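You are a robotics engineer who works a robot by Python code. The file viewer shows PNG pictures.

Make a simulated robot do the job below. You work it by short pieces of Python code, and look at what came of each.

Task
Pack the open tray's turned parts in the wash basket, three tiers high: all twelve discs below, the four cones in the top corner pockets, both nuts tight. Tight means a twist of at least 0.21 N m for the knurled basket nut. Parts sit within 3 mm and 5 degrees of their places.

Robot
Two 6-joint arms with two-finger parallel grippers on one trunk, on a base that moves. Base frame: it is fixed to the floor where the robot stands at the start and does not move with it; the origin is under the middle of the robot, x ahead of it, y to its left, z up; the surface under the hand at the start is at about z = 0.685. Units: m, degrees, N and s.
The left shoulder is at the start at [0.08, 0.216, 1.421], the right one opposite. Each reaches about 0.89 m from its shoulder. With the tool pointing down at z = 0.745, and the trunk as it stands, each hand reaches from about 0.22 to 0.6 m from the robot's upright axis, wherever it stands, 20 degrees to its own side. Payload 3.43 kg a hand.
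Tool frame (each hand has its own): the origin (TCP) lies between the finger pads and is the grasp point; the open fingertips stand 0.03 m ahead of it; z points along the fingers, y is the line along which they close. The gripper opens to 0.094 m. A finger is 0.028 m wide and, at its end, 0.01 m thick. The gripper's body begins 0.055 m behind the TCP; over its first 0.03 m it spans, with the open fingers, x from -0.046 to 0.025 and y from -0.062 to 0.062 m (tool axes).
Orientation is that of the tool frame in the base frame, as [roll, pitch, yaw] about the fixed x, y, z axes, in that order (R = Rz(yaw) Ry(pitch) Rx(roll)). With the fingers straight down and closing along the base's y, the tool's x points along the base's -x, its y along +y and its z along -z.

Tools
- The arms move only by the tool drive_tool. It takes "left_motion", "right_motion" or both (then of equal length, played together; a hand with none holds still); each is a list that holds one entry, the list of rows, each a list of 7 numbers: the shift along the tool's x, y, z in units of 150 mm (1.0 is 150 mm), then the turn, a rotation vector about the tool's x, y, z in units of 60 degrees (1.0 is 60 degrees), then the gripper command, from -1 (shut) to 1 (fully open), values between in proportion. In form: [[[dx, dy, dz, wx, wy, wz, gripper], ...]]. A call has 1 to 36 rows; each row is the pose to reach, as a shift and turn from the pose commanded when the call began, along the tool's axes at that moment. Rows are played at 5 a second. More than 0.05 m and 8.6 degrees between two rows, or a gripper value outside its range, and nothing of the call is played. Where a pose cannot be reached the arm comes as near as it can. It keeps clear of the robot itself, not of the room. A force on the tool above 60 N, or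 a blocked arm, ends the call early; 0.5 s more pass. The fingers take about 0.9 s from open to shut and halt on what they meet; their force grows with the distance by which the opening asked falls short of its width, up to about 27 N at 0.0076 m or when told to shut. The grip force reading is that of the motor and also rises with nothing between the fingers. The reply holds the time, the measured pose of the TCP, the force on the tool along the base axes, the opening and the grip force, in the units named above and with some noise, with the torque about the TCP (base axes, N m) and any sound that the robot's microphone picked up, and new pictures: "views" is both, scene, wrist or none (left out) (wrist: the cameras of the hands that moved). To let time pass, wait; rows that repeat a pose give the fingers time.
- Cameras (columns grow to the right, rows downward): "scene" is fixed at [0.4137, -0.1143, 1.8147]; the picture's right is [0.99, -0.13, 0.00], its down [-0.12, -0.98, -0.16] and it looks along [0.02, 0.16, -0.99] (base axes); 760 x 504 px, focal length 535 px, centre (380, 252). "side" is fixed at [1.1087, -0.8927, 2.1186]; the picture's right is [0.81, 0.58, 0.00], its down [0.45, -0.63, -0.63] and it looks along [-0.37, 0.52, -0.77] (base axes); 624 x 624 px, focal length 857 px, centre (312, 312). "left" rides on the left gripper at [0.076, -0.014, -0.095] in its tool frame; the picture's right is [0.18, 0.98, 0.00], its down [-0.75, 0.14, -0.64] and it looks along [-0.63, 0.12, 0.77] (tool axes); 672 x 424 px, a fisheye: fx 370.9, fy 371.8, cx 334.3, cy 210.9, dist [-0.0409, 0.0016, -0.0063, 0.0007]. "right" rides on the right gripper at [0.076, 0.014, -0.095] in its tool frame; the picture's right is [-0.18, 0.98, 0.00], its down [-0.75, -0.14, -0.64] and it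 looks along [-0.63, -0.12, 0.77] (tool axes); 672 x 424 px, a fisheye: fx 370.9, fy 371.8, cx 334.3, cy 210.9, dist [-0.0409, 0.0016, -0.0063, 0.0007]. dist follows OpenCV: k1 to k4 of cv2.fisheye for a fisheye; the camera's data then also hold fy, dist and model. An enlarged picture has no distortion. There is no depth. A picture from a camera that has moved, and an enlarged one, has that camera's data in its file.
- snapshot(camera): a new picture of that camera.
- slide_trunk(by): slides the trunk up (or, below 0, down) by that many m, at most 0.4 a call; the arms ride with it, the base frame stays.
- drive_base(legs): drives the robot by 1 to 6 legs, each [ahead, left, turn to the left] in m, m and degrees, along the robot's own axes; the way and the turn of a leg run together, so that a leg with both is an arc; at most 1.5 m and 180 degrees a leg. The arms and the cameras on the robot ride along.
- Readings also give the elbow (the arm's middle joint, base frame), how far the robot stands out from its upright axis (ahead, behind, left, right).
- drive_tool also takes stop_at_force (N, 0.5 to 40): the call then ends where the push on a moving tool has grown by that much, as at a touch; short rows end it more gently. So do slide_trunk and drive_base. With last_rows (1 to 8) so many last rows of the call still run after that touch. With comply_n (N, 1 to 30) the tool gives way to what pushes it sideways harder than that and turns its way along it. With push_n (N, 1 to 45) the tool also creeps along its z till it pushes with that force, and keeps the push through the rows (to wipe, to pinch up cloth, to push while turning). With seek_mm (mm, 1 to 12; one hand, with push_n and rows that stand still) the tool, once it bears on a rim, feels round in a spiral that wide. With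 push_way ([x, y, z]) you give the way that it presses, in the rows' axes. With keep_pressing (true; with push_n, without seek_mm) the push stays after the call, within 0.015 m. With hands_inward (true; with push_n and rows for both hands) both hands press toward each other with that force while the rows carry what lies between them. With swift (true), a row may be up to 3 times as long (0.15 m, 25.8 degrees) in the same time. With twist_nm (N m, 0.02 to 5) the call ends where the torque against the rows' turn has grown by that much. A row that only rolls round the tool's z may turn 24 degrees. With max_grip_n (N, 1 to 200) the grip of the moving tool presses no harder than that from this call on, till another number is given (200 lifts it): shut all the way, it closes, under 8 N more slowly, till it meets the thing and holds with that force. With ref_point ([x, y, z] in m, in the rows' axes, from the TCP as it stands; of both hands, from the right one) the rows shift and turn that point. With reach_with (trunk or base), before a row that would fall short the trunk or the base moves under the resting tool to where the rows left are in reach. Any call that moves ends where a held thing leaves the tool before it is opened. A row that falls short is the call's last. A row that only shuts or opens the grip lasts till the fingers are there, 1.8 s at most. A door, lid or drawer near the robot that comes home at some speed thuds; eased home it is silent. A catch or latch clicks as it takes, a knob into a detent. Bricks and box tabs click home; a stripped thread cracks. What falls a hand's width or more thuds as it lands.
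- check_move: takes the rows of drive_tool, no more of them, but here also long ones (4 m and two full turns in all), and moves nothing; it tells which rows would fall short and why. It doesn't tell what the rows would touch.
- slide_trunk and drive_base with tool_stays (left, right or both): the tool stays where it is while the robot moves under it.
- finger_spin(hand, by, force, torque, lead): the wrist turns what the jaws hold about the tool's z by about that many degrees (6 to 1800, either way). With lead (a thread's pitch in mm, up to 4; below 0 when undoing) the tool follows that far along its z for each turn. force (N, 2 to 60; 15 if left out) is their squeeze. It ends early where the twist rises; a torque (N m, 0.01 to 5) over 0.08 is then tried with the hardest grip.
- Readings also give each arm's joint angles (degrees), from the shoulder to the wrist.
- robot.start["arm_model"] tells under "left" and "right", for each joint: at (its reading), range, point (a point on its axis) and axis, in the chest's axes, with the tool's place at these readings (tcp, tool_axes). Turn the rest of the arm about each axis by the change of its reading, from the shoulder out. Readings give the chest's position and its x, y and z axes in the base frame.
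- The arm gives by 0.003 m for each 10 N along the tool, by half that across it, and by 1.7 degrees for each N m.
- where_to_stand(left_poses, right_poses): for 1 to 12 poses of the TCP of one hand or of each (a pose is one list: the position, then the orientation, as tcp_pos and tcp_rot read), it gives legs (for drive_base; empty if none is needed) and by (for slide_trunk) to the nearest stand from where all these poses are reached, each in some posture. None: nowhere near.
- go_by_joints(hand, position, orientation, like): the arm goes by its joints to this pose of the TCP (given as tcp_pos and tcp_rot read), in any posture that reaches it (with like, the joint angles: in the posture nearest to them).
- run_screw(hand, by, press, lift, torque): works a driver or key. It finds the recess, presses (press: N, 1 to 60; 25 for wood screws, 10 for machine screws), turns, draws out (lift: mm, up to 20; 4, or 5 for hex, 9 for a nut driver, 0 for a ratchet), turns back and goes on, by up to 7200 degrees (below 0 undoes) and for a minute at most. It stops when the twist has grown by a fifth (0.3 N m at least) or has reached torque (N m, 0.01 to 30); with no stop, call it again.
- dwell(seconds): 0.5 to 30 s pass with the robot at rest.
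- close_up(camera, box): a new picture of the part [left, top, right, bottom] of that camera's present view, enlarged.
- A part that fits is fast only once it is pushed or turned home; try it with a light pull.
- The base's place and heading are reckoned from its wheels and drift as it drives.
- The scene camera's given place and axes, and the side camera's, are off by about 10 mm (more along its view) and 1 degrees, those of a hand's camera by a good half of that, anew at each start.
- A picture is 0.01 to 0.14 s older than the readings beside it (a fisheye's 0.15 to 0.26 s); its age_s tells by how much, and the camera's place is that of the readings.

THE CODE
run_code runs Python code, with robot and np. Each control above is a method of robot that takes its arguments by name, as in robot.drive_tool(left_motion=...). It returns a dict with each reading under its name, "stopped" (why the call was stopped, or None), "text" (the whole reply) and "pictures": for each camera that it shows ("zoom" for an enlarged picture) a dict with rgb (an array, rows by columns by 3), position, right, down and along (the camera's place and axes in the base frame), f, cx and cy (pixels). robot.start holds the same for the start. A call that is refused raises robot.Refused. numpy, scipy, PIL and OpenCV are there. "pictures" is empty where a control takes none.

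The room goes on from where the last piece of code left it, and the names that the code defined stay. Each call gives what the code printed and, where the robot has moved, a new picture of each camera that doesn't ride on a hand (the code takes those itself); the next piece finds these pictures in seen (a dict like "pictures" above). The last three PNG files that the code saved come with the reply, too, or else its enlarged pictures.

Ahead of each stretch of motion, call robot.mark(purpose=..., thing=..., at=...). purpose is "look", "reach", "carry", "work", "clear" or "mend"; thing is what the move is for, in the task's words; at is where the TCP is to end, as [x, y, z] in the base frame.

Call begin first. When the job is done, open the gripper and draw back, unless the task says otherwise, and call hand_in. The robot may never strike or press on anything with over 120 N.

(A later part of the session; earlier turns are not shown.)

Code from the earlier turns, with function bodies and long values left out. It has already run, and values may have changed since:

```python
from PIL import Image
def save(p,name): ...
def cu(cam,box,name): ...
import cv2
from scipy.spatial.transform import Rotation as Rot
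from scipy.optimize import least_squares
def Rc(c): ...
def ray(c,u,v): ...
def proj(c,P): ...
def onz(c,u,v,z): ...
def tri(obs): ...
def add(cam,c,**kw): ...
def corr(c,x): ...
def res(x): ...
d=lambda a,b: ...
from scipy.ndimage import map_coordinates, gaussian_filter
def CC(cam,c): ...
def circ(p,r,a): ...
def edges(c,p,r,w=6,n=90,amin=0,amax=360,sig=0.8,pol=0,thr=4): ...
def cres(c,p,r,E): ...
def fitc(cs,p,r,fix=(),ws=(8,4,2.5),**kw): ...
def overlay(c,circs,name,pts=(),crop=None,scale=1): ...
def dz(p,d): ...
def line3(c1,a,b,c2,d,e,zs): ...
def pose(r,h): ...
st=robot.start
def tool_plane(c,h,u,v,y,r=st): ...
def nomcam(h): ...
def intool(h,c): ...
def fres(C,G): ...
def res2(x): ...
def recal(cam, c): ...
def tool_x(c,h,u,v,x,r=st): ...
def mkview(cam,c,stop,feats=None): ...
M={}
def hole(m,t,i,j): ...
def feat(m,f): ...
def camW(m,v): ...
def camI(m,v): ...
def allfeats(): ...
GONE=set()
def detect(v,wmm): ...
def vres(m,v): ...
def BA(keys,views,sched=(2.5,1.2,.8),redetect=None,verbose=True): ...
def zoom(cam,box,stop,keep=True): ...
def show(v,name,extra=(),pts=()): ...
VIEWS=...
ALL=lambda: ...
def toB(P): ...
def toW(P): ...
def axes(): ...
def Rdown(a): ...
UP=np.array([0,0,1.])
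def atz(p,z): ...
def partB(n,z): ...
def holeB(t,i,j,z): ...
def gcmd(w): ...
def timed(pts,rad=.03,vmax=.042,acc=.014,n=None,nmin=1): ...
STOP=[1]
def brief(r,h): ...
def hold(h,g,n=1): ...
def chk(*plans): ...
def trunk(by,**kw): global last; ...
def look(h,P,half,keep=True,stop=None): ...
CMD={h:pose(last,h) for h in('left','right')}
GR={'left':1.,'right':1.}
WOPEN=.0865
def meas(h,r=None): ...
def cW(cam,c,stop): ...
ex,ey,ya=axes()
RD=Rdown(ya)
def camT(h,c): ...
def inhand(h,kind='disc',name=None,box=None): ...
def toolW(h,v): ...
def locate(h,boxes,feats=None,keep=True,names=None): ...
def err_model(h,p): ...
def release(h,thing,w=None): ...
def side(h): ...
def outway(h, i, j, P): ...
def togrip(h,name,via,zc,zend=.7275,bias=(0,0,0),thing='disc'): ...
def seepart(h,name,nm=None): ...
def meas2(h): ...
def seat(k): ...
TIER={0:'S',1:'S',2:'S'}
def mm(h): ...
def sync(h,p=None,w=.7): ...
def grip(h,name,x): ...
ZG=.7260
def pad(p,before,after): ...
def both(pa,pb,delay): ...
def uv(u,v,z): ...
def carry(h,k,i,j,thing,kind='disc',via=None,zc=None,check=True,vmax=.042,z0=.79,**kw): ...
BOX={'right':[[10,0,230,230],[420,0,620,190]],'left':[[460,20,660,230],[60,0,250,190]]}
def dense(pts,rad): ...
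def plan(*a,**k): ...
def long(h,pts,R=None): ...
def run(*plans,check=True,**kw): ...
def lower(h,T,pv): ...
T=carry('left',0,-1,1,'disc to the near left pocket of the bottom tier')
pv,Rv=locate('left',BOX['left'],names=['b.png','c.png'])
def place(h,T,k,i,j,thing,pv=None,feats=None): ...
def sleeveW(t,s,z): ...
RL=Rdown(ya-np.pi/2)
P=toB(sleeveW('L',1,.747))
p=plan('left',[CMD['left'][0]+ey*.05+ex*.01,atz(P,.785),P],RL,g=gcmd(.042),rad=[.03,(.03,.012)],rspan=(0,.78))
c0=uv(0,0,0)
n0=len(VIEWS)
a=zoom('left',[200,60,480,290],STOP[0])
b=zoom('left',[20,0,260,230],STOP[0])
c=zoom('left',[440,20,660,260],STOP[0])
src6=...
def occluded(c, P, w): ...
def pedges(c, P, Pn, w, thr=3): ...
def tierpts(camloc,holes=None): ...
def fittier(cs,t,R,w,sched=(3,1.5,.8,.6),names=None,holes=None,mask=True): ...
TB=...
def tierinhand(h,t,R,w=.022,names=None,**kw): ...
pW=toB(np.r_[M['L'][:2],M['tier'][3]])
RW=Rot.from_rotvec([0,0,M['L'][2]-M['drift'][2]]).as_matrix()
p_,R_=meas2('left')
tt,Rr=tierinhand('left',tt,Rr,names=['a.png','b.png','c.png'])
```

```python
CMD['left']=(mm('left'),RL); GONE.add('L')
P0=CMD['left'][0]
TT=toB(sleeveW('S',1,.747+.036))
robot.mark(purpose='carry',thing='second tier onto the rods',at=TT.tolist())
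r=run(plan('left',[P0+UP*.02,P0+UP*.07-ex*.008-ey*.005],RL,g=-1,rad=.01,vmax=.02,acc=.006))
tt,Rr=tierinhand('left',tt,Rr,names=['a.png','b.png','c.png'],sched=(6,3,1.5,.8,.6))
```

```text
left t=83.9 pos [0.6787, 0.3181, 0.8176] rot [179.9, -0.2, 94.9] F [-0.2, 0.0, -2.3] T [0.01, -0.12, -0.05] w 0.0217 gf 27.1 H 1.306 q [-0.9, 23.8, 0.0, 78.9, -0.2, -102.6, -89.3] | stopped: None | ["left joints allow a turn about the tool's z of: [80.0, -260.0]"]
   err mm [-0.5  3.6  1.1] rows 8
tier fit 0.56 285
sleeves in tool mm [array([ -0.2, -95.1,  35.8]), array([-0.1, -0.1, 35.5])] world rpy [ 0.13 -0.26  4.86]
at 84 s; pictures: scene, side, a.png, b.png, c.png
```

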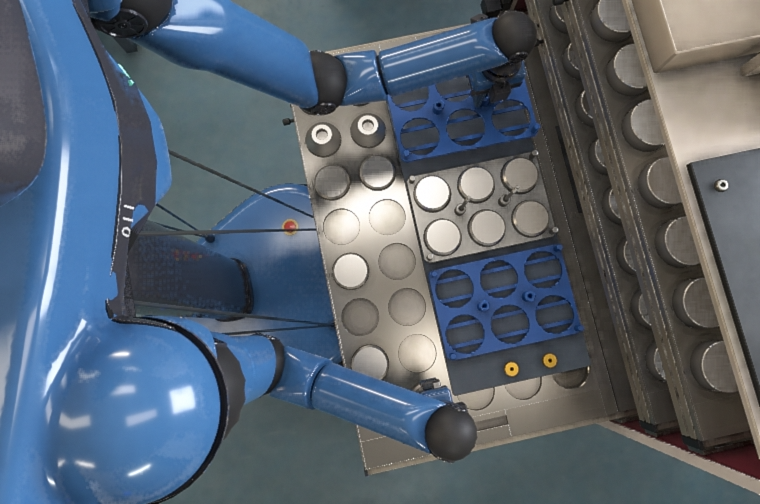

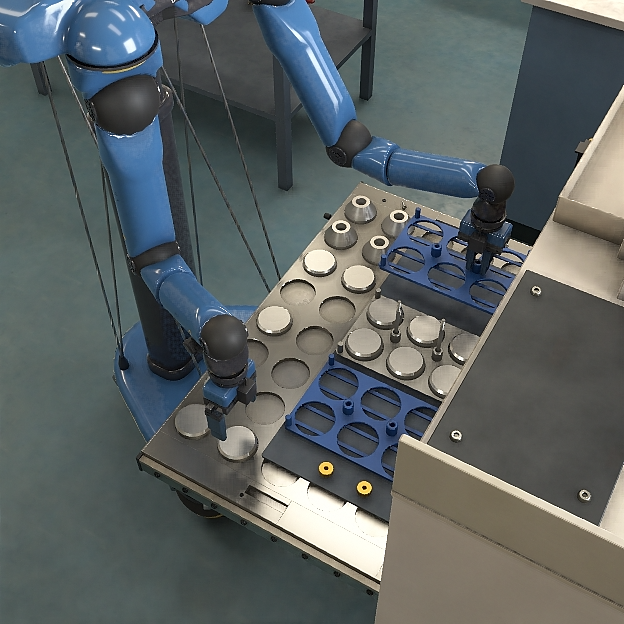

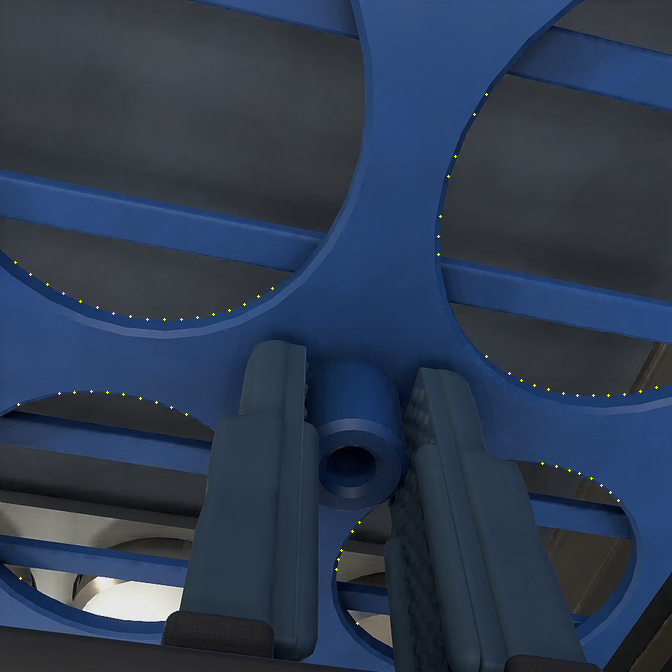

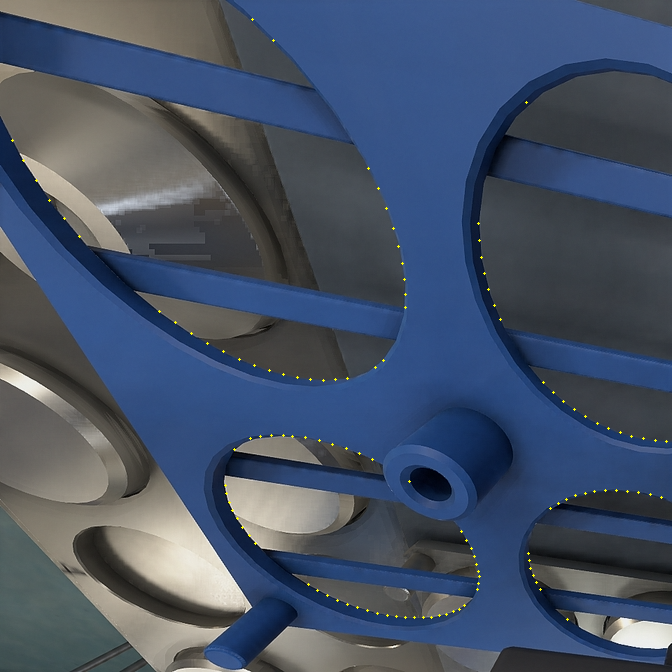

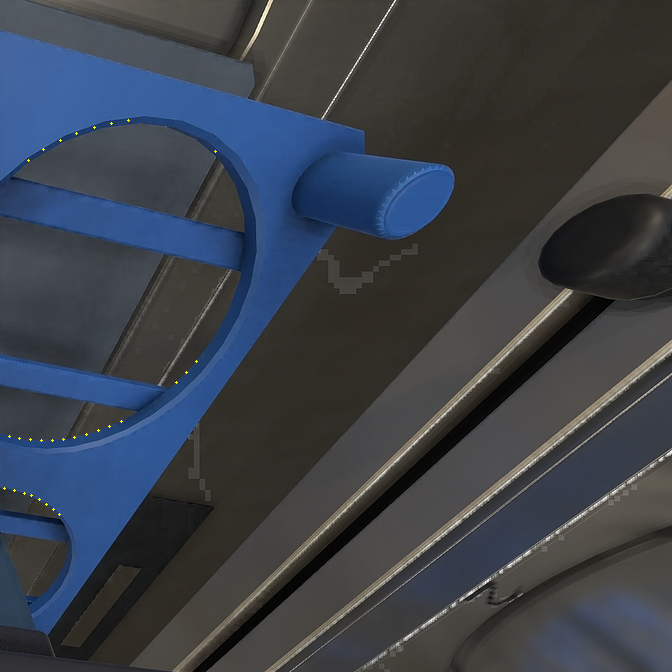

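```python
for s in(-1,1):
    P=sleeveW('S',s,.832); good=[]
    for idx,v in enumerate(VIEWS):
        if v['cam'] in('left','right'):
            c=camW(M,v); d=P-c['position']
            if d@c['along']<=0: continue
            u=proj(c,P)[0]; ppm=c['f']/(d@c['along'])/1000
            if 15<u[0]<657 and 15<u[1]<657: good.append((idx,v['cam'],v['stop'],u.round(0),round(ppm,1)))
    print(s,P); [print('  ',g) for g in good]
def crops(P,idxs,name,r=.003,half=.012):
    ims=[]
    for i in idxs:
        c=camI(M,VIEWS[i]); d=P-c['position']; ppm=c['f']/(d@c['along']); u=proj(c,P)[0]; k=140/(half*ppm)
        A=np.array([[k,0,140-k*u[0]],[0,k,140-k*u[1]]]); im=cv2.warpAffine(c['rgb'],A,(280,280),flags=cv2.INTER_CUBIC)
        for q in proj(c,circ(P,r,np.linspace(0,6.28,24))): cv2.circle(im,tuple(int(round(z)) for z in A@np.r_[q,1]),1,(255,0,0),-1)
        cv2.putText(im,str(i),(5,20),0,.6,(255,255,0),2); ims.append(im)
    while len(ims)%4: ims.append(np.zeros_like(ims[0]))
    Image.fromarray(np.vstack([np.hstack(ims[i:i+4]) for i in range(0,len(ims),4)])).save(name)
for s,nm in((-1,'a.png'),(1,'b.png')):
    P=sleeveW('S',s,.832); idxs=[]
    for idx,v in enumerate(VIEWS):
        c=camW(M,v); d=P-c['position']
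        if d@c['along']<=0: continue
        u=proj(c,P)[0]; H,W=v['c']['rgb'].shape[:2]
        if 15<u[0]<W-15 and 15<u[1]<H-15 and c['f']/(d@c['along'])>2300: idxs.append(idx)
    crops(P,idxs,nm)
```

```text
-1 [0.6071 0.1087 0.832 ]
   (12, 'left', 0, array([421., 478.]), np.float64(1.8))
   (14, 'right', 0, array([415., 489.]), np.float64(3.1))
   (16, 'right', 0, array([158., 612.]), np.float64(1.2))
   (18, 'right', 1, array([410.,  73.]), np.float64(4.0))
   (21, 'left', 1, array([201., 504.]), np.float64(1.6))
   (25, 'right', 2, array([180., 632.]), np.float64(1.6))
1 [0.7017 0.117  0.832 ]
   (12, 'left', 0, array([476., 587.]), np.float64(1.4))
   (18, 'right', 1, array([449., 418.]), np.float64(3.1))
   (21, 'left', 1, array([292., 635.]), np.float64(1.2))
   (35, 'right', 7, array([399., 581.]), np.float64(13.7))
at 84 s; pictures: a.png, b.png
```

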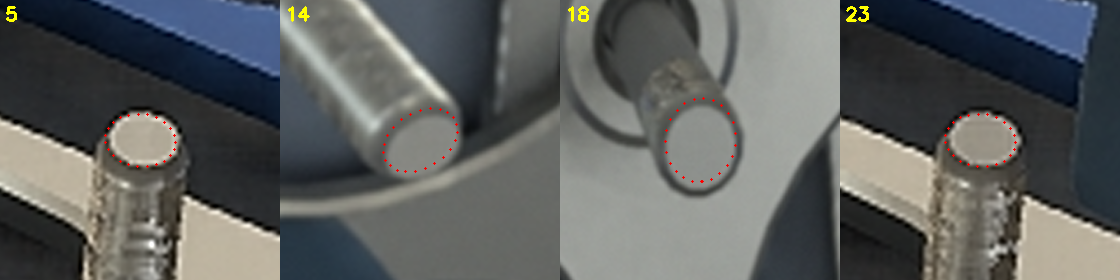

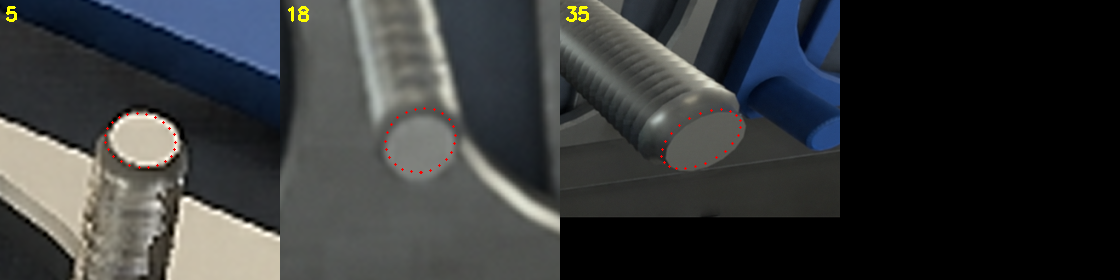

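```python
sync('left',w=1.)
P0=CMD['left'][0]; H1=atz(TT,.8846)
p=plan('left',[atz(P0,.895)-ey*.05-ex*.002,atz(TT,.895),H1],RL,g=-1,rad=[.04,(.03,.008)],vmax=.03,acc=.01)
c0=uv(0,0,0); print(np.c_[(p['P']-c0)@ex,(p['P']-c0)@ey,p['P'][:,2]])
r=run(p)
tt,Rr=tierinhand('left',tt,Rr,names=['a.png','b.png'],sched=(2,1,.6))
print(mm('left'),H1)
q=zoom('side',[375,230,475,330],0,False); save(q['c'],'c.png')
```

```text
[[ 0.0389  0.1991  0.8231]
 [ 0.0386  0.1907  0.836 ]
 [ 0.038   0.1774  0.8565]
 [ 0.0377  0.1603  0.8779]
 [ 0.0383  0.1386  0.8908]
 [ 0.0398  0.1118  0.895 ]
 [ 0.0418  0.0834  0.895 ]
 [ 0.0437  0.055   0.895 ]
 [ 0.0456  0.0281  0.895 ]
 [ 0.0468  0.0095  0.8935]
 [ 0.0474  0.0009  0.8895]
 [ 0.0475 -0.      0.886 ]
 [ 0.0475 -0.      0.8846]]
left t=86.8 pos [0.7056, 0.1153, 0.885] rot [-180.0, -0.2, 94.9] F [0.2, 0.6, -2.1] T [0.0, -0.08, 0.03] w 0.0217 gf 26.8 H 1.306 q [-22.6, 34.3, 0.0, 73.7, -0.2, -108.0, -67.6] | stopped: None | ["left joints allow a turn about the tool's z of: [100.0, -240.0]"]
   err mm [ 0.9 -0.6  0.4] rows 13
tier fit 0.61 313
sleeves in tool mm [array([ -0.4, -95. ,  35.9]), array([-0.5,  0. , 35.9])] world rpy [0.15 0.01 4.88]
[0.7062 0.1153 0.8852] [0.7047 0.1159 0.8846]
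at 87 s; pictures: scene, side, a.png, b.png, c.png
```

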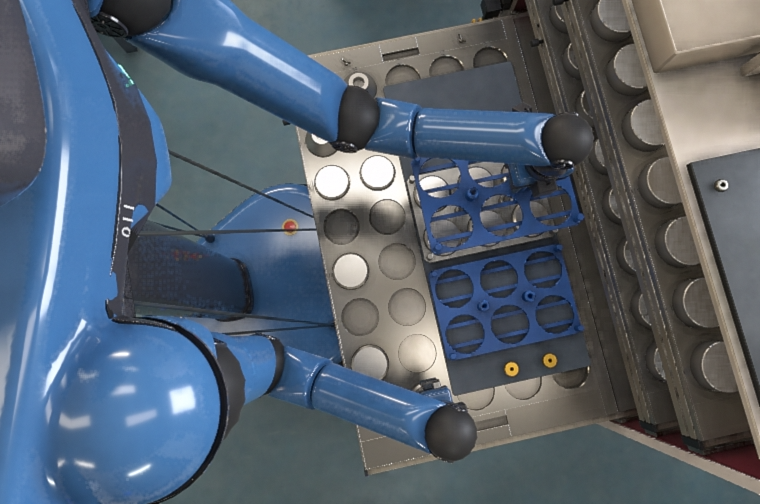

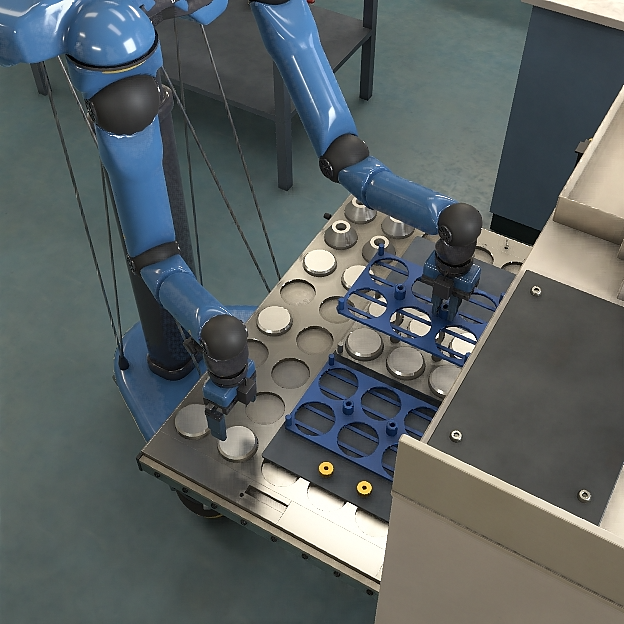

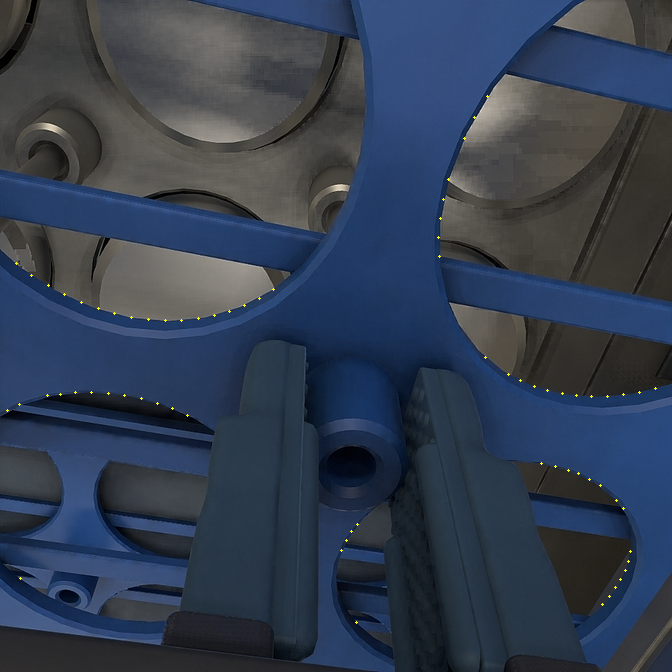

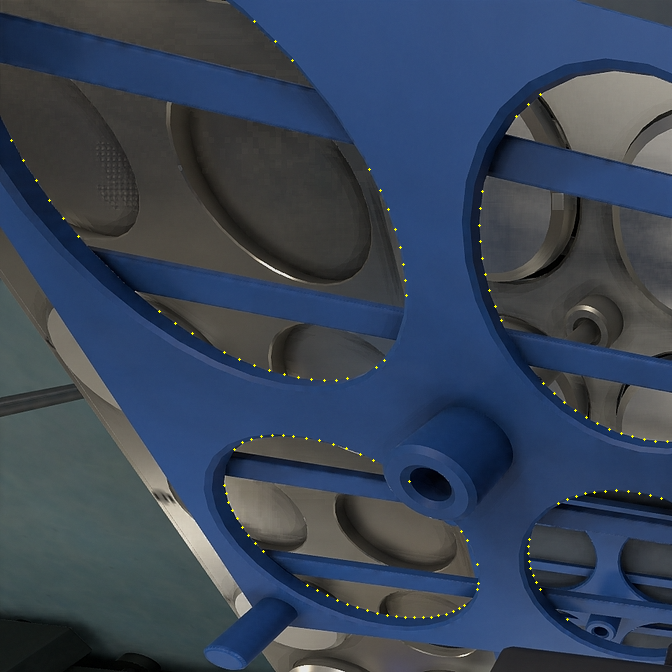

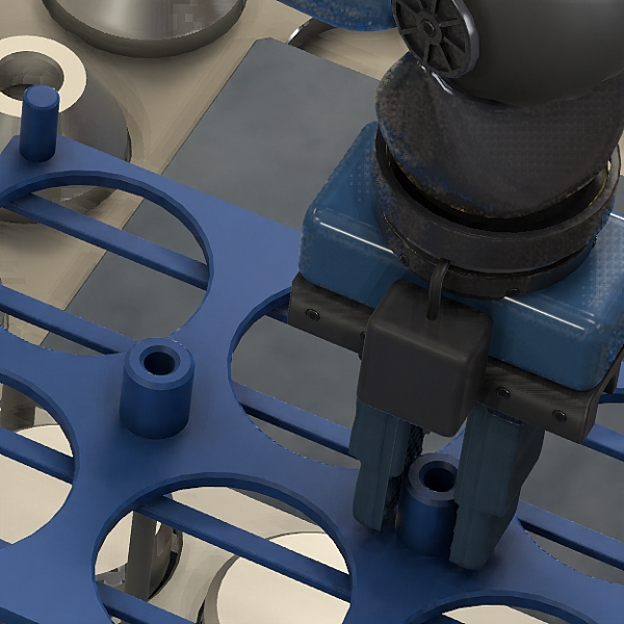

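```python
def tierW(h):
    p=toW(mm(h)); R=Rot.from_rotvec([0,0,M['drift'][2]]).as_matrix()@meas2(h)[1]; return p+R@tt,R@Rr
tw,Rw=tierW('left')
vs=[zoom('side',[335,250,445,360],0,False),zoom('side',[380,290,480,390],0,False),zoom('scene',[405,165,505,260],0,False),zoom('scene',[480,165,590,255],0,False)]
cs=[camI(M,v) for v in vs]
t2_,R2_=fittier(cs,tw,Rw,0,mask=False,sched=(2.5,1.5,.8),names=['a.png','x.png','b.png','x.png'])
for s in(-1,1):
    q=np.array([s*M['tier'][1]/2,0,-.01]); print(s,'arm',((tw+Rw@q-sleeveW('S',s,.832))*1e3).round(1),'fixed cams',((t2_+R2_@q-sleeveW('S',s,.832))*1e3).round(1))
v=zoom('left',[190,30,370,130],STOP[0],False); c=camI(M,v)
overlay(c,[(sleeveW('S',s,.7362),r_) for s in(-1,1) for r_ in(.0094,.0062)],'c.png',scale=1.4)
```

```text
tier fit 0.59 553
-1 arm [ 1.6 -0.9  7.2] fixed cams [ 0.4 -1.9  7.3]
1 arm [ 1.6 -0.9  7.2] fixed cams [ 0.4 -2.   7.5]
at 87 s; pictures: b.png, x.png, c.png
```

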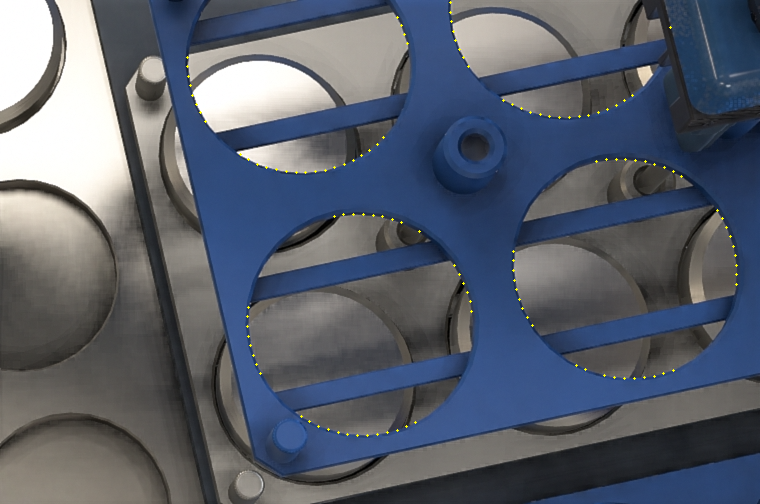

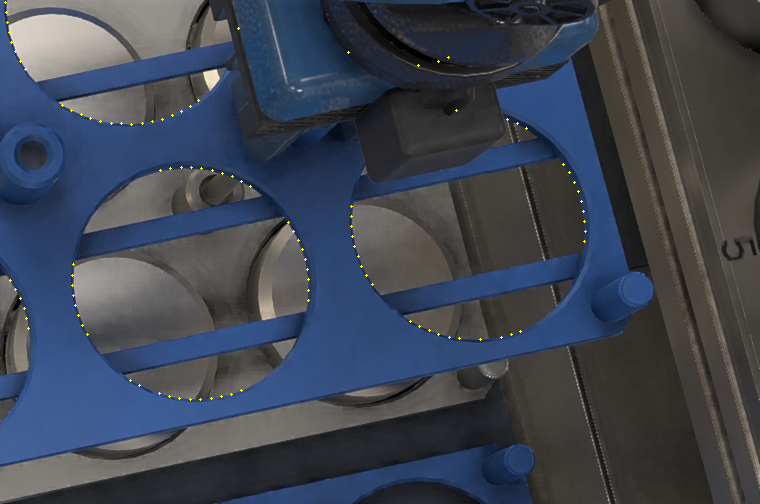

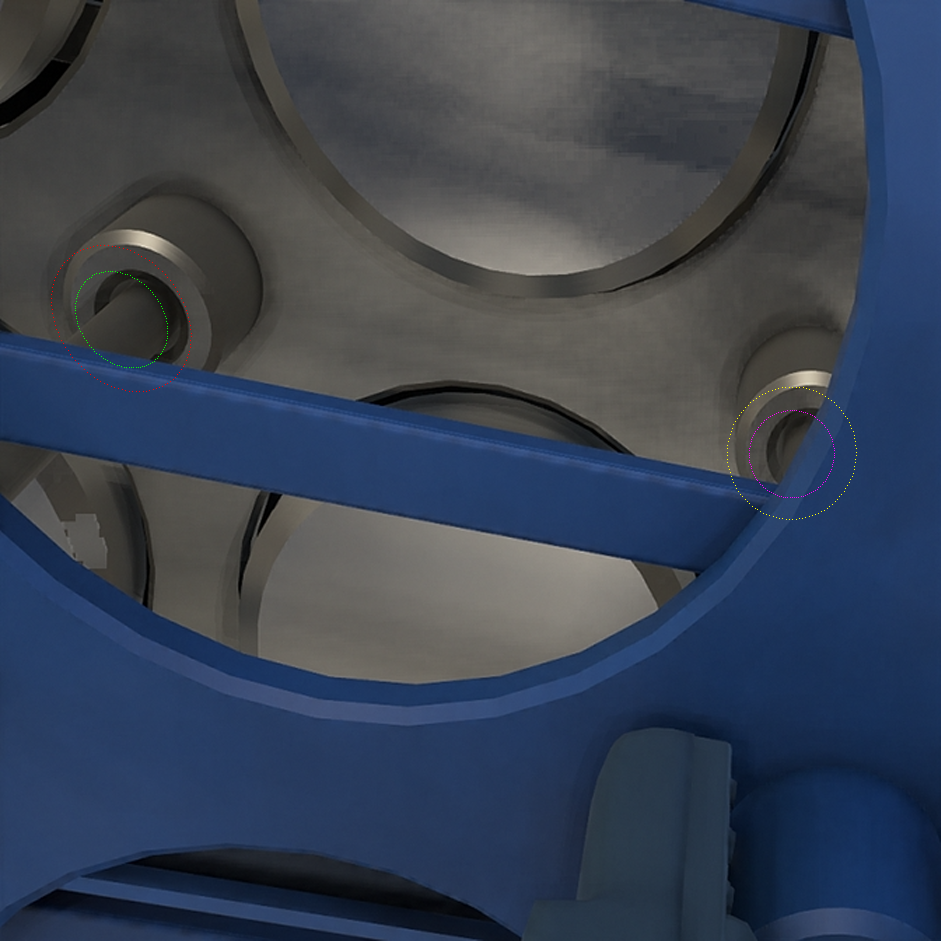

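```python
Pn=H1+np.array([.0003,-.0017,.0003]); CMD['left']=(Pn,RL)
r=run(plan('left',[atz(H1,.882),atz(H1,.866)],RL,g=-1,rad=.001,vmax=.003,acc=.0015),stop_at_force=4)
def tiercheck(h,names=None,boxes=None):
    tw,Rw=tierW(h)
    c=uv(0,0,tw[2]); vs=[]
    for cam,hf in(('side',55),('scene',50)):
        cc=camW(M,mkview(cam,st['pictures'][cam],0))
        for s in(-1,1):
            u=proj(cc,tw+Rw@[s*.07,0,0])[0]; vs.append(zoom(cam,[u[0]-hf,u[1]-hf,u[0]+hf,u[1]+hf],0,False))
    t2_,R2_=fittier([camI(M,v) for v in vs],tw,Rw,0,mask=False,sched=(2.5,1.5,.8),names=names)
    out=[]
    for s in(-1,1):
        q=np.array([s*M['tier'][1]/2,0,-.01]); out.append(t2_+R2_@q-sleeveW('S',s,.832)); print(s,'arm',((tw+Rw@q-sleeveW('S',s,.832))*1e3).round(1),'fixed cams',(out[-1]*1e3).round(1))
    print('rpy',Rot.from_matrix(R2_).as_euler('xyz',degrees=True).round(2),'plate z',t2_[2].round(4))
    return t2_,R2_,out
_=tiercheck('left',names=['a.png','x.png','b.png','x.png'])
```

```text
left t=88.8 pos [0.7044, 0.1168, 0.8638] rot [-180.0, -0.2, 94.9] F [0.0, 0.1, -1.6] T [0.01, -0.11, 0.01] w 0.0217 gf 27.1 H 1.306 q [-22.4, 33.5, 0.0, 71.4, -0.2, -104.9, -67.8] | stopped: None | ["left joints allow a turn about the tool's z of: [100.0, -240.0]"]
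   err mm [-0.3  0.9 -2.2] rows 8
tier fit 0.65 582
-1 arm [  0.7   0.  -13.8] fixed cams [ -0.1  -0.4 -13.2]
1 arm [  0.7  -0.  -13.9] fixed cams [ -0.1  -0.4 -13.1]
rpy [ 0.01 -0.07  4.97] plate z 0.8289
at 89 s; pictures: scene, side, a.png, b.png, x.png
```

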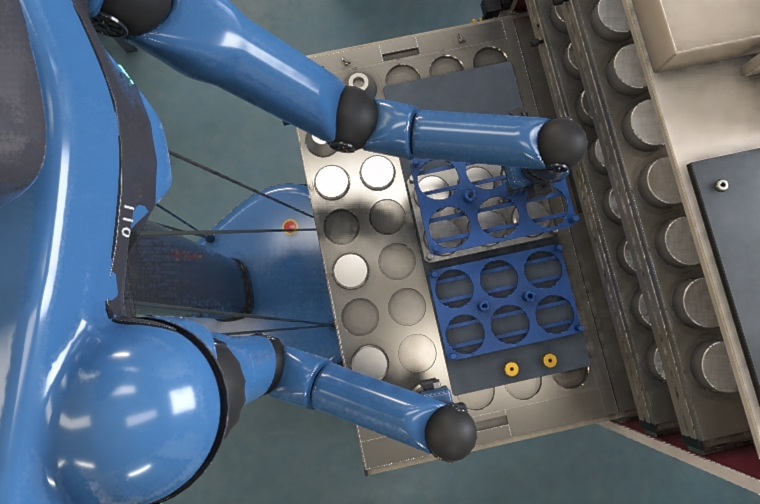

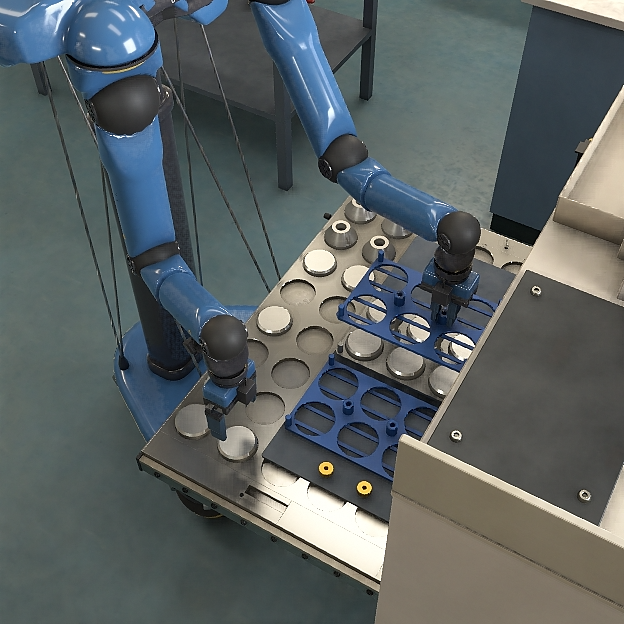

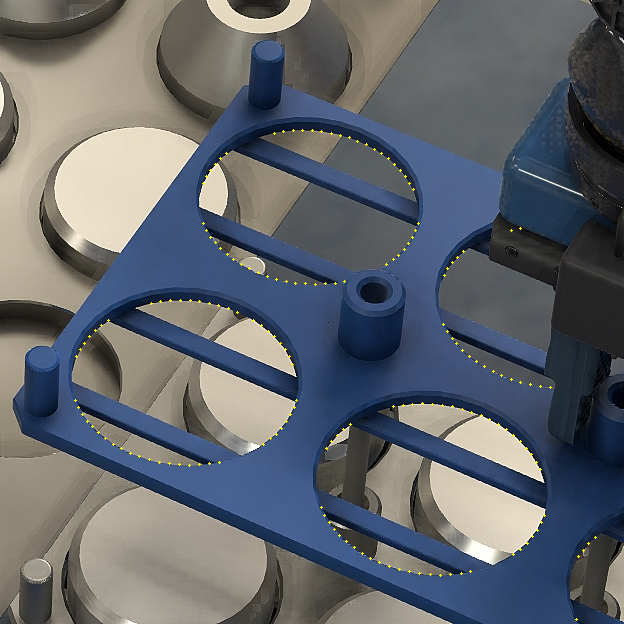

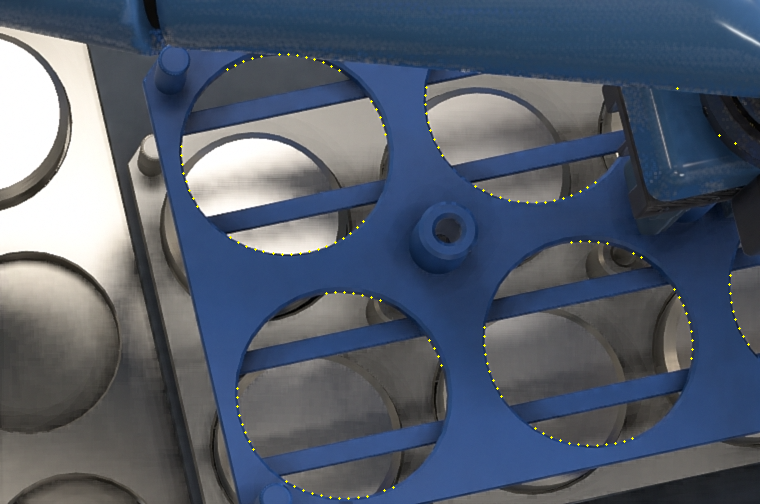

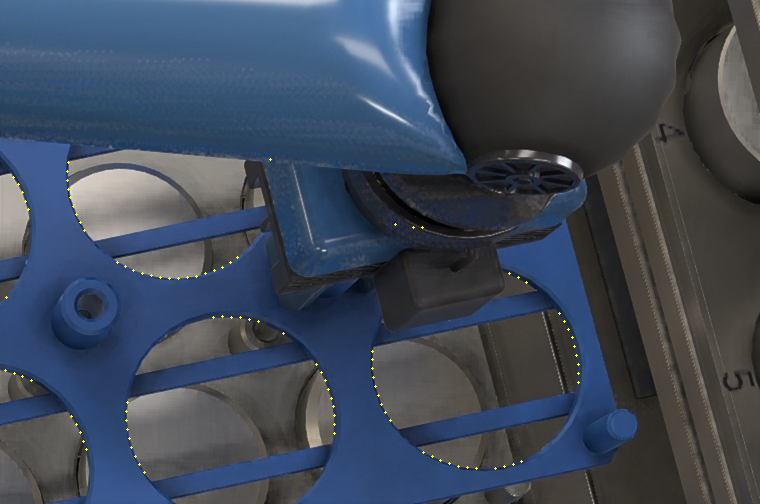

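```python
CMD['left']=(atz(H1,.8647),RL)
r=run(plan('left',[atz(H1,.7815)],RL,g=-1,vmax=.005,acc=.0012),stop_at_force=5)
t2_,R2_,out=tiercheck('left',names=['a.png','x.png','b.png','x.png'])
print(mm('left'))
```

```text
left t=93.1 pos [0.7047, 0.117, 0.7836] rot [-179.9, -0.2, 94.9] F [0.1, 0.7, -1.9] T [-0.04, 0.02, -0.03] w 0.0217 gf 26.3 H 1.306 q [-22.5, 33.3, 0.0, 57.0, -0.1, -90.4, -67.7] | stopped: None | ["left joints allow a turn about the tool's z of: [100.0, -240.0]"]
   err mm [0.  1.1 2.1] rows 20
tier fit 0.6 527
-1 arm [  1.    0.6 -94.2] fixed cams [ -0.3  -0.3 -95.1]
1 arm [  1.    0.6 -94.3] fixed cams [ -0.3  -0.3 -95.1]
rpy [-0.03  0.02  4.96] plate z 0.7469
[0.7056 0.1169 0.7836]
at 93 s; pictures: scene, side, a.png, b.png, x.png
```

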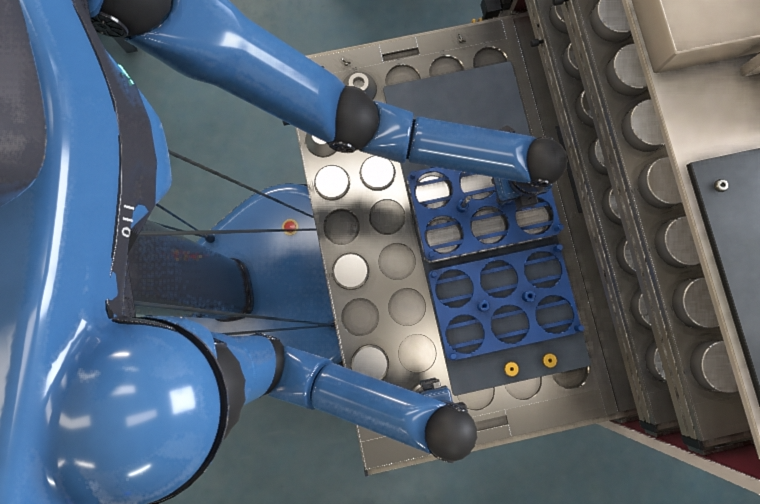

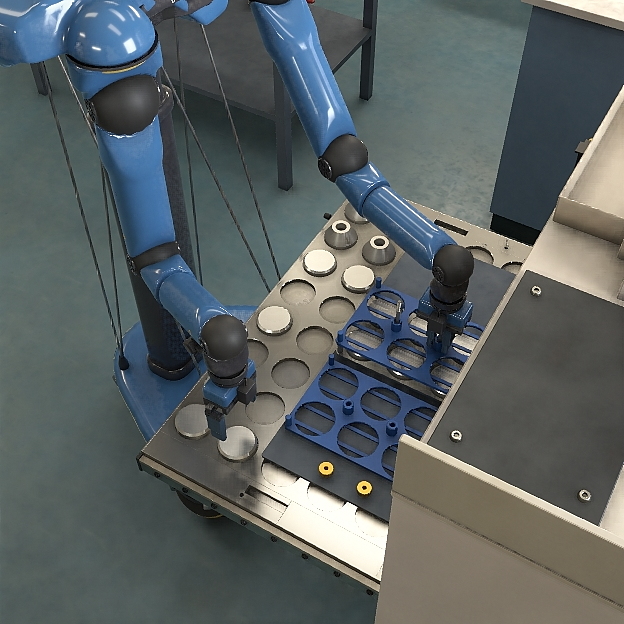

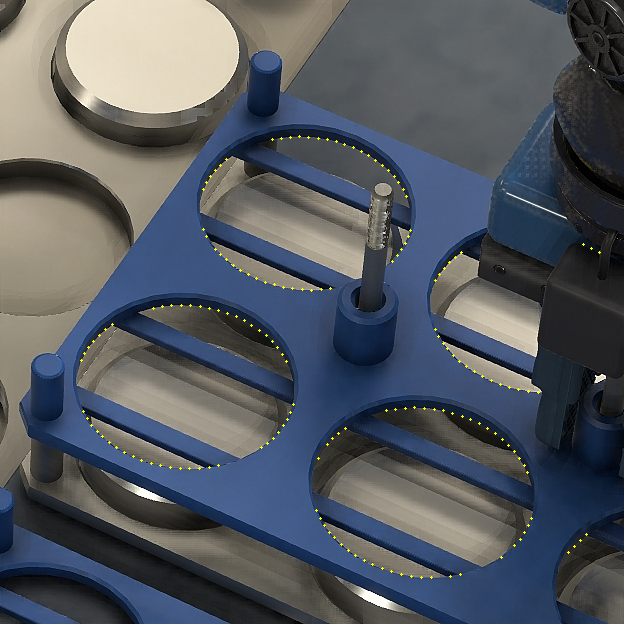

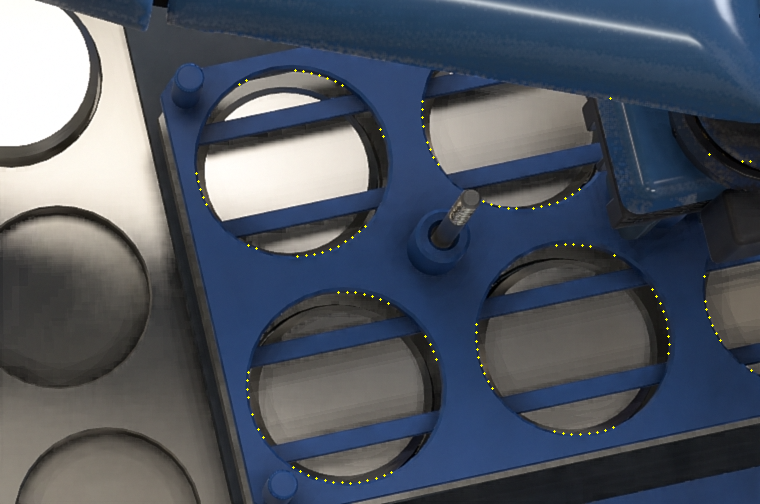

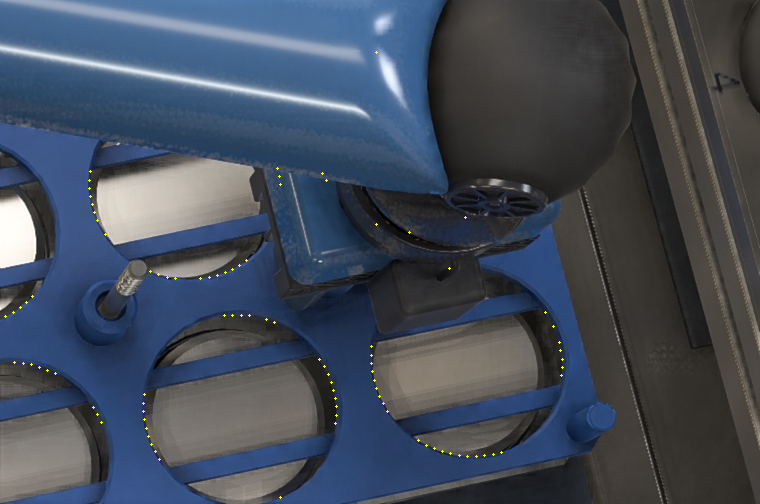

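```python
r=run(plan('left',[CMD['left'][0]-UP*.002],RL,g=-1,vmax=.001,acc=.001),stop_at_force=4)
t2_,R2_,out=tiercheck('left')
```

```text
left t=94.5 pos [0.7052, 0.1165, 0.7836] rot [-179.9, -0.2, 94.9] F [0.4, 0.4, -1.5] T [0.06, 0.02, -0.04] w 0.0217 gf 26.7 H 1.306 q [-22.5, 33.4, 0.0, 56.8, -0.2, -90.3, -67.7] | stopped: stopped in row 3 (left hand): the force on the tool changed by as much as was asked; the commanded pose now lies on the row's line, as far along as the tool got | ["left joints allow a turn about the tool's z of: [100.0, -240.0]", "stopped in row 3 (left hand): the force on the tool changed by as much as was asked; the commanded pose now lies on the row's line, as far along as the tool got"]
   err mm [0.5 0.6 4.1] rows 3
tier fit 0.58 529
-1 arm [  1.5   0.1 -94.2] fixed cams [  0.2  -0.7 -95. ]
1 arm [  1.5   0.1 -94.2] fixed cams [  0.2  -0.8 -95. ]
rpy [-0.03  0.04  4.96] plate z 0.747
at 95 s; pictures: scene, side, 289_zoom.png, 290_zoom.png, 291_zoom.png
```

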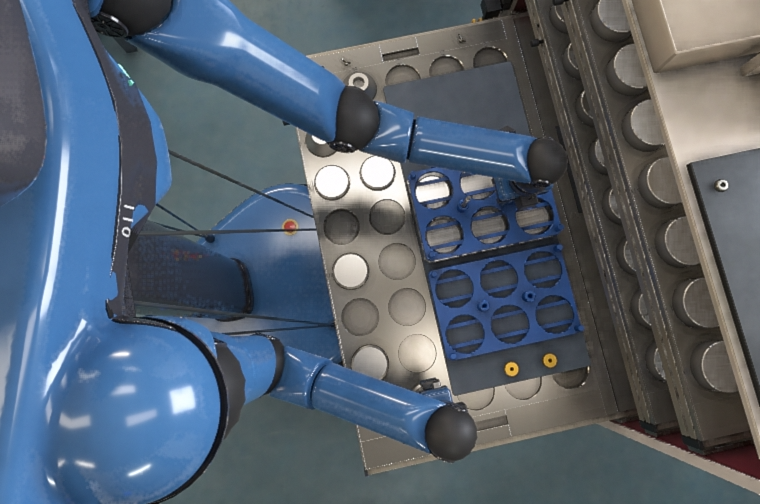

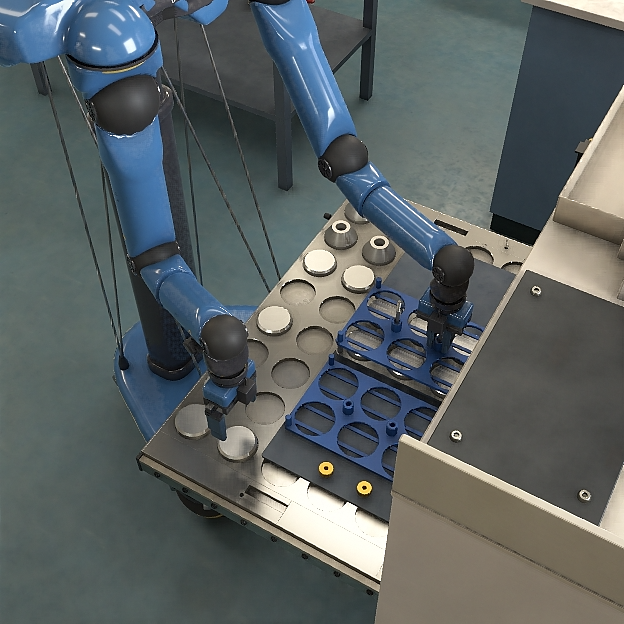

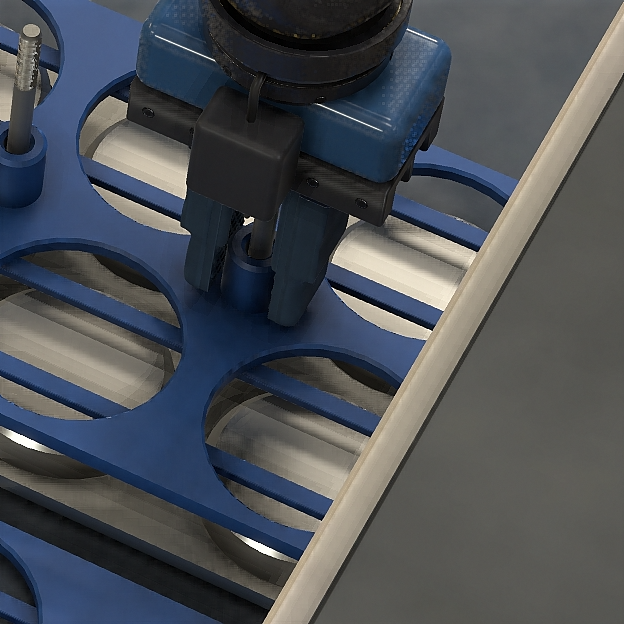

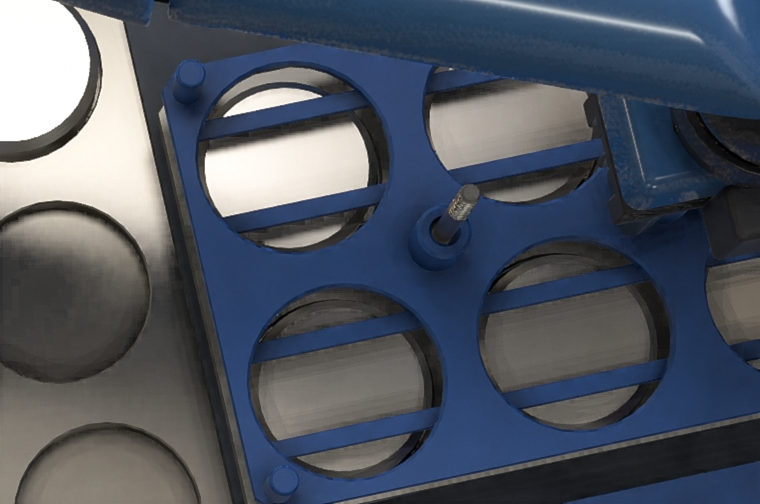

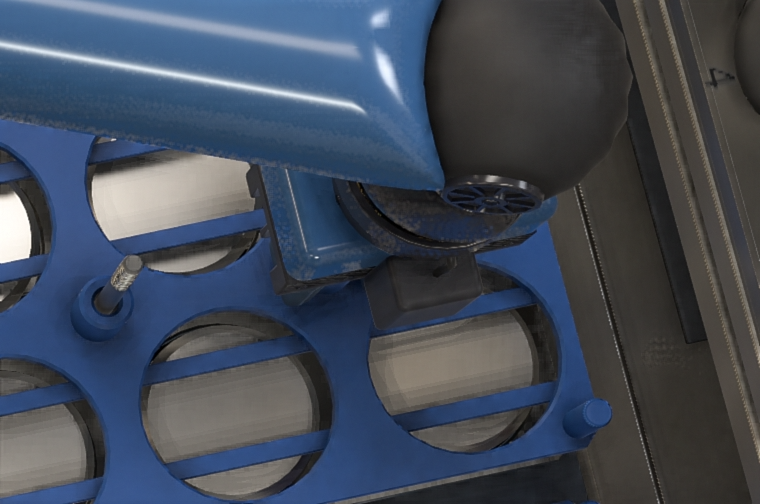

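```python
CMD['left']=(atz(H1,.7832),RL)
release('left','second tier',w=.042)
def gswitch(p,k):
    g0=GR[p['h']]
    for row in p['rows'][:k]: row[6]=float(g0)
    return p
P=partB('B3',ZG); robot.mark(purpose='reach',thing='disc',at=P.tolist())
p=plan('left',[atz(CMD['left'][0],.822),uv(.04,.10,.822),atz(P,.80),atz(P,.7285)],RD,g=gcmd(WOPEN),rad=[(.012,.02),.05,(.04,.03)],rspan=(.2,.85))
gswitch(p,7)
c0=uv(0,0,0); print(np.c_[(p['P']-c0)@ex,(p['P']-c0)@ey,p['P'][:,2],np.array(p['rows'])[:,5]*60,np.array(p['rows'])[:,6]])
r=run(p); sync('left')
x=seepart('left','B3','a.png')
def fixedtier(z,names=None):
    tw=np.r_[M['S'][:2],z]; Rw=Rot.from_rotvec([0,0,M['S'][2]]).as_matrix(); vs=[]
    for cam,hf in(('side',55),('scene',50)):
        cc=camW(M,mkview(cam,st['pictures'][cam],0))
        for s in(-1,1):
            u=proj(cc,tw+Rw@[s*.07,0,0])[0]; vs.append(zoom(cam,[u[0]-hf,u[1]-hf,u[0]+hf,u[1]+hf],0,False))
    t2_,R2_=fittier([camI(M,v) for v in vs],tw,Rw,0,mask=False,sched=(2.5,1.5,.8),names=names)
    e=Rot.from_matrix(R2_).as_euler('xyz',degrees=True); print('tier at',t2_,'off mm',((t2_-tw)*1e3).round(1),'rpy',e.round(2),np.degrees(M['S'][2]).round(2)); return np.r_[t2_[:2],np.radians(e[2])]
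M['T2']=fixedtier(.747,names=['b.png','x.png','x.png','c.png'])
```

```text
left t=95.3 pos [0.7039, 0.1158, 0.7826] rot [-179.9, -0.2, 94.9] F [-0.4, -0.2, 0.1] T [0.0, 0.0, 0.02] w 0.0417 gf 0.0 H 1.306 q [-22.5, 33.5, 0.0, 56.6, -0.2, -90.2, -67.7] | stopped: None | ["left joints allow a turn about the tool's z of: [100.0, -240.0]"]
   err mm [-0.8 -0.1 -0.6] rows 1
[[  0.0475   0.0003   0.7885  -0.      -0.1064]
 [  0.0475   0.0003   0.8022  -0.      -0.1064]
 [  0.0474   0.0016   0.8152  -0.      -0.1064]
 [  0.0467   0.0117   0.8213  -0.      -0.1064]
 [  0.0452   0.0315   0.822   -2.9477  -0.1064]
 [  0.0427   0.0587   0.822   -8.3344  -0.1064]
 [  0.0347   0.0807   0.8214 -14.2337  -0.1064]
 [  0.0211   0.0947   0.8202 -20.553    0.8404]
 [ -0.0008   0.1032   0.8182 -27.2001   0.8404]
 [ -0.0314   0.1064   0.8154 -34.0827   0.8404]
 [ -0.0631   0.1092   0.8125 -41.1083   0.8404]
 [ -0.0949   0.112    0.8095 -48.1848   0.8404]
 [ -0.1267   0.1149   0.8066 -55.2197   0.8404]
 [ -0.1576   0.1176   0.8037 -62.1207   0.8404]
 [ -0.1808   0.1197   0.798  -68.7955   0.8404]
 [ -0.1936   0.1208   0.7868 -75.1518   0.8404]
 [ -0.1978   0.1212   0.7697 -81.0972   0.8404]
 [ -0.1978   0.1212   0.7494 -86.5393   0.8404]
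 [ -0.1978   0.1212   0.7369 -90.       0.8404]
 [ -0.1978   0.1212   0.7319 -90.       0.8404]
 [ -0.1978   0.1212   0.7295 -90.       0.8404]
 [ -0.1978   0.1212   0.7285 -90.       0.8404]]
left t=99.9 pos [0.4496, 0.2157, 0.7271] rot [-179.9, -0.2, -175.0] F [0.2, -0.5, -0.1] T [0.0, -0.01, -0.02] w 0.0869 gf 0.1 H 1.306 q [-18.3, -12.6, 0.0, 107.2, 0.0, -94.8, 18.1] | stopped: None | ["left joints allow a turn about the tool's z of: [190.0, -150.0]"]
   err mm [-0.3 -0.1 -1.4] rows 22
part in tool mm [ 0.7 -0.3 21.7] expected [ 0.8 -0.  20.3] 0.22 88
tier fit 0.66 631
tier at [0.6546 0.112  0.7469] off mm [ 0.2 -0.8 -0.1] rpy [-0.05  0.1   5.01] 4.97
at 100 s; pictures: scene, side, b.png, x.png, c.png
```

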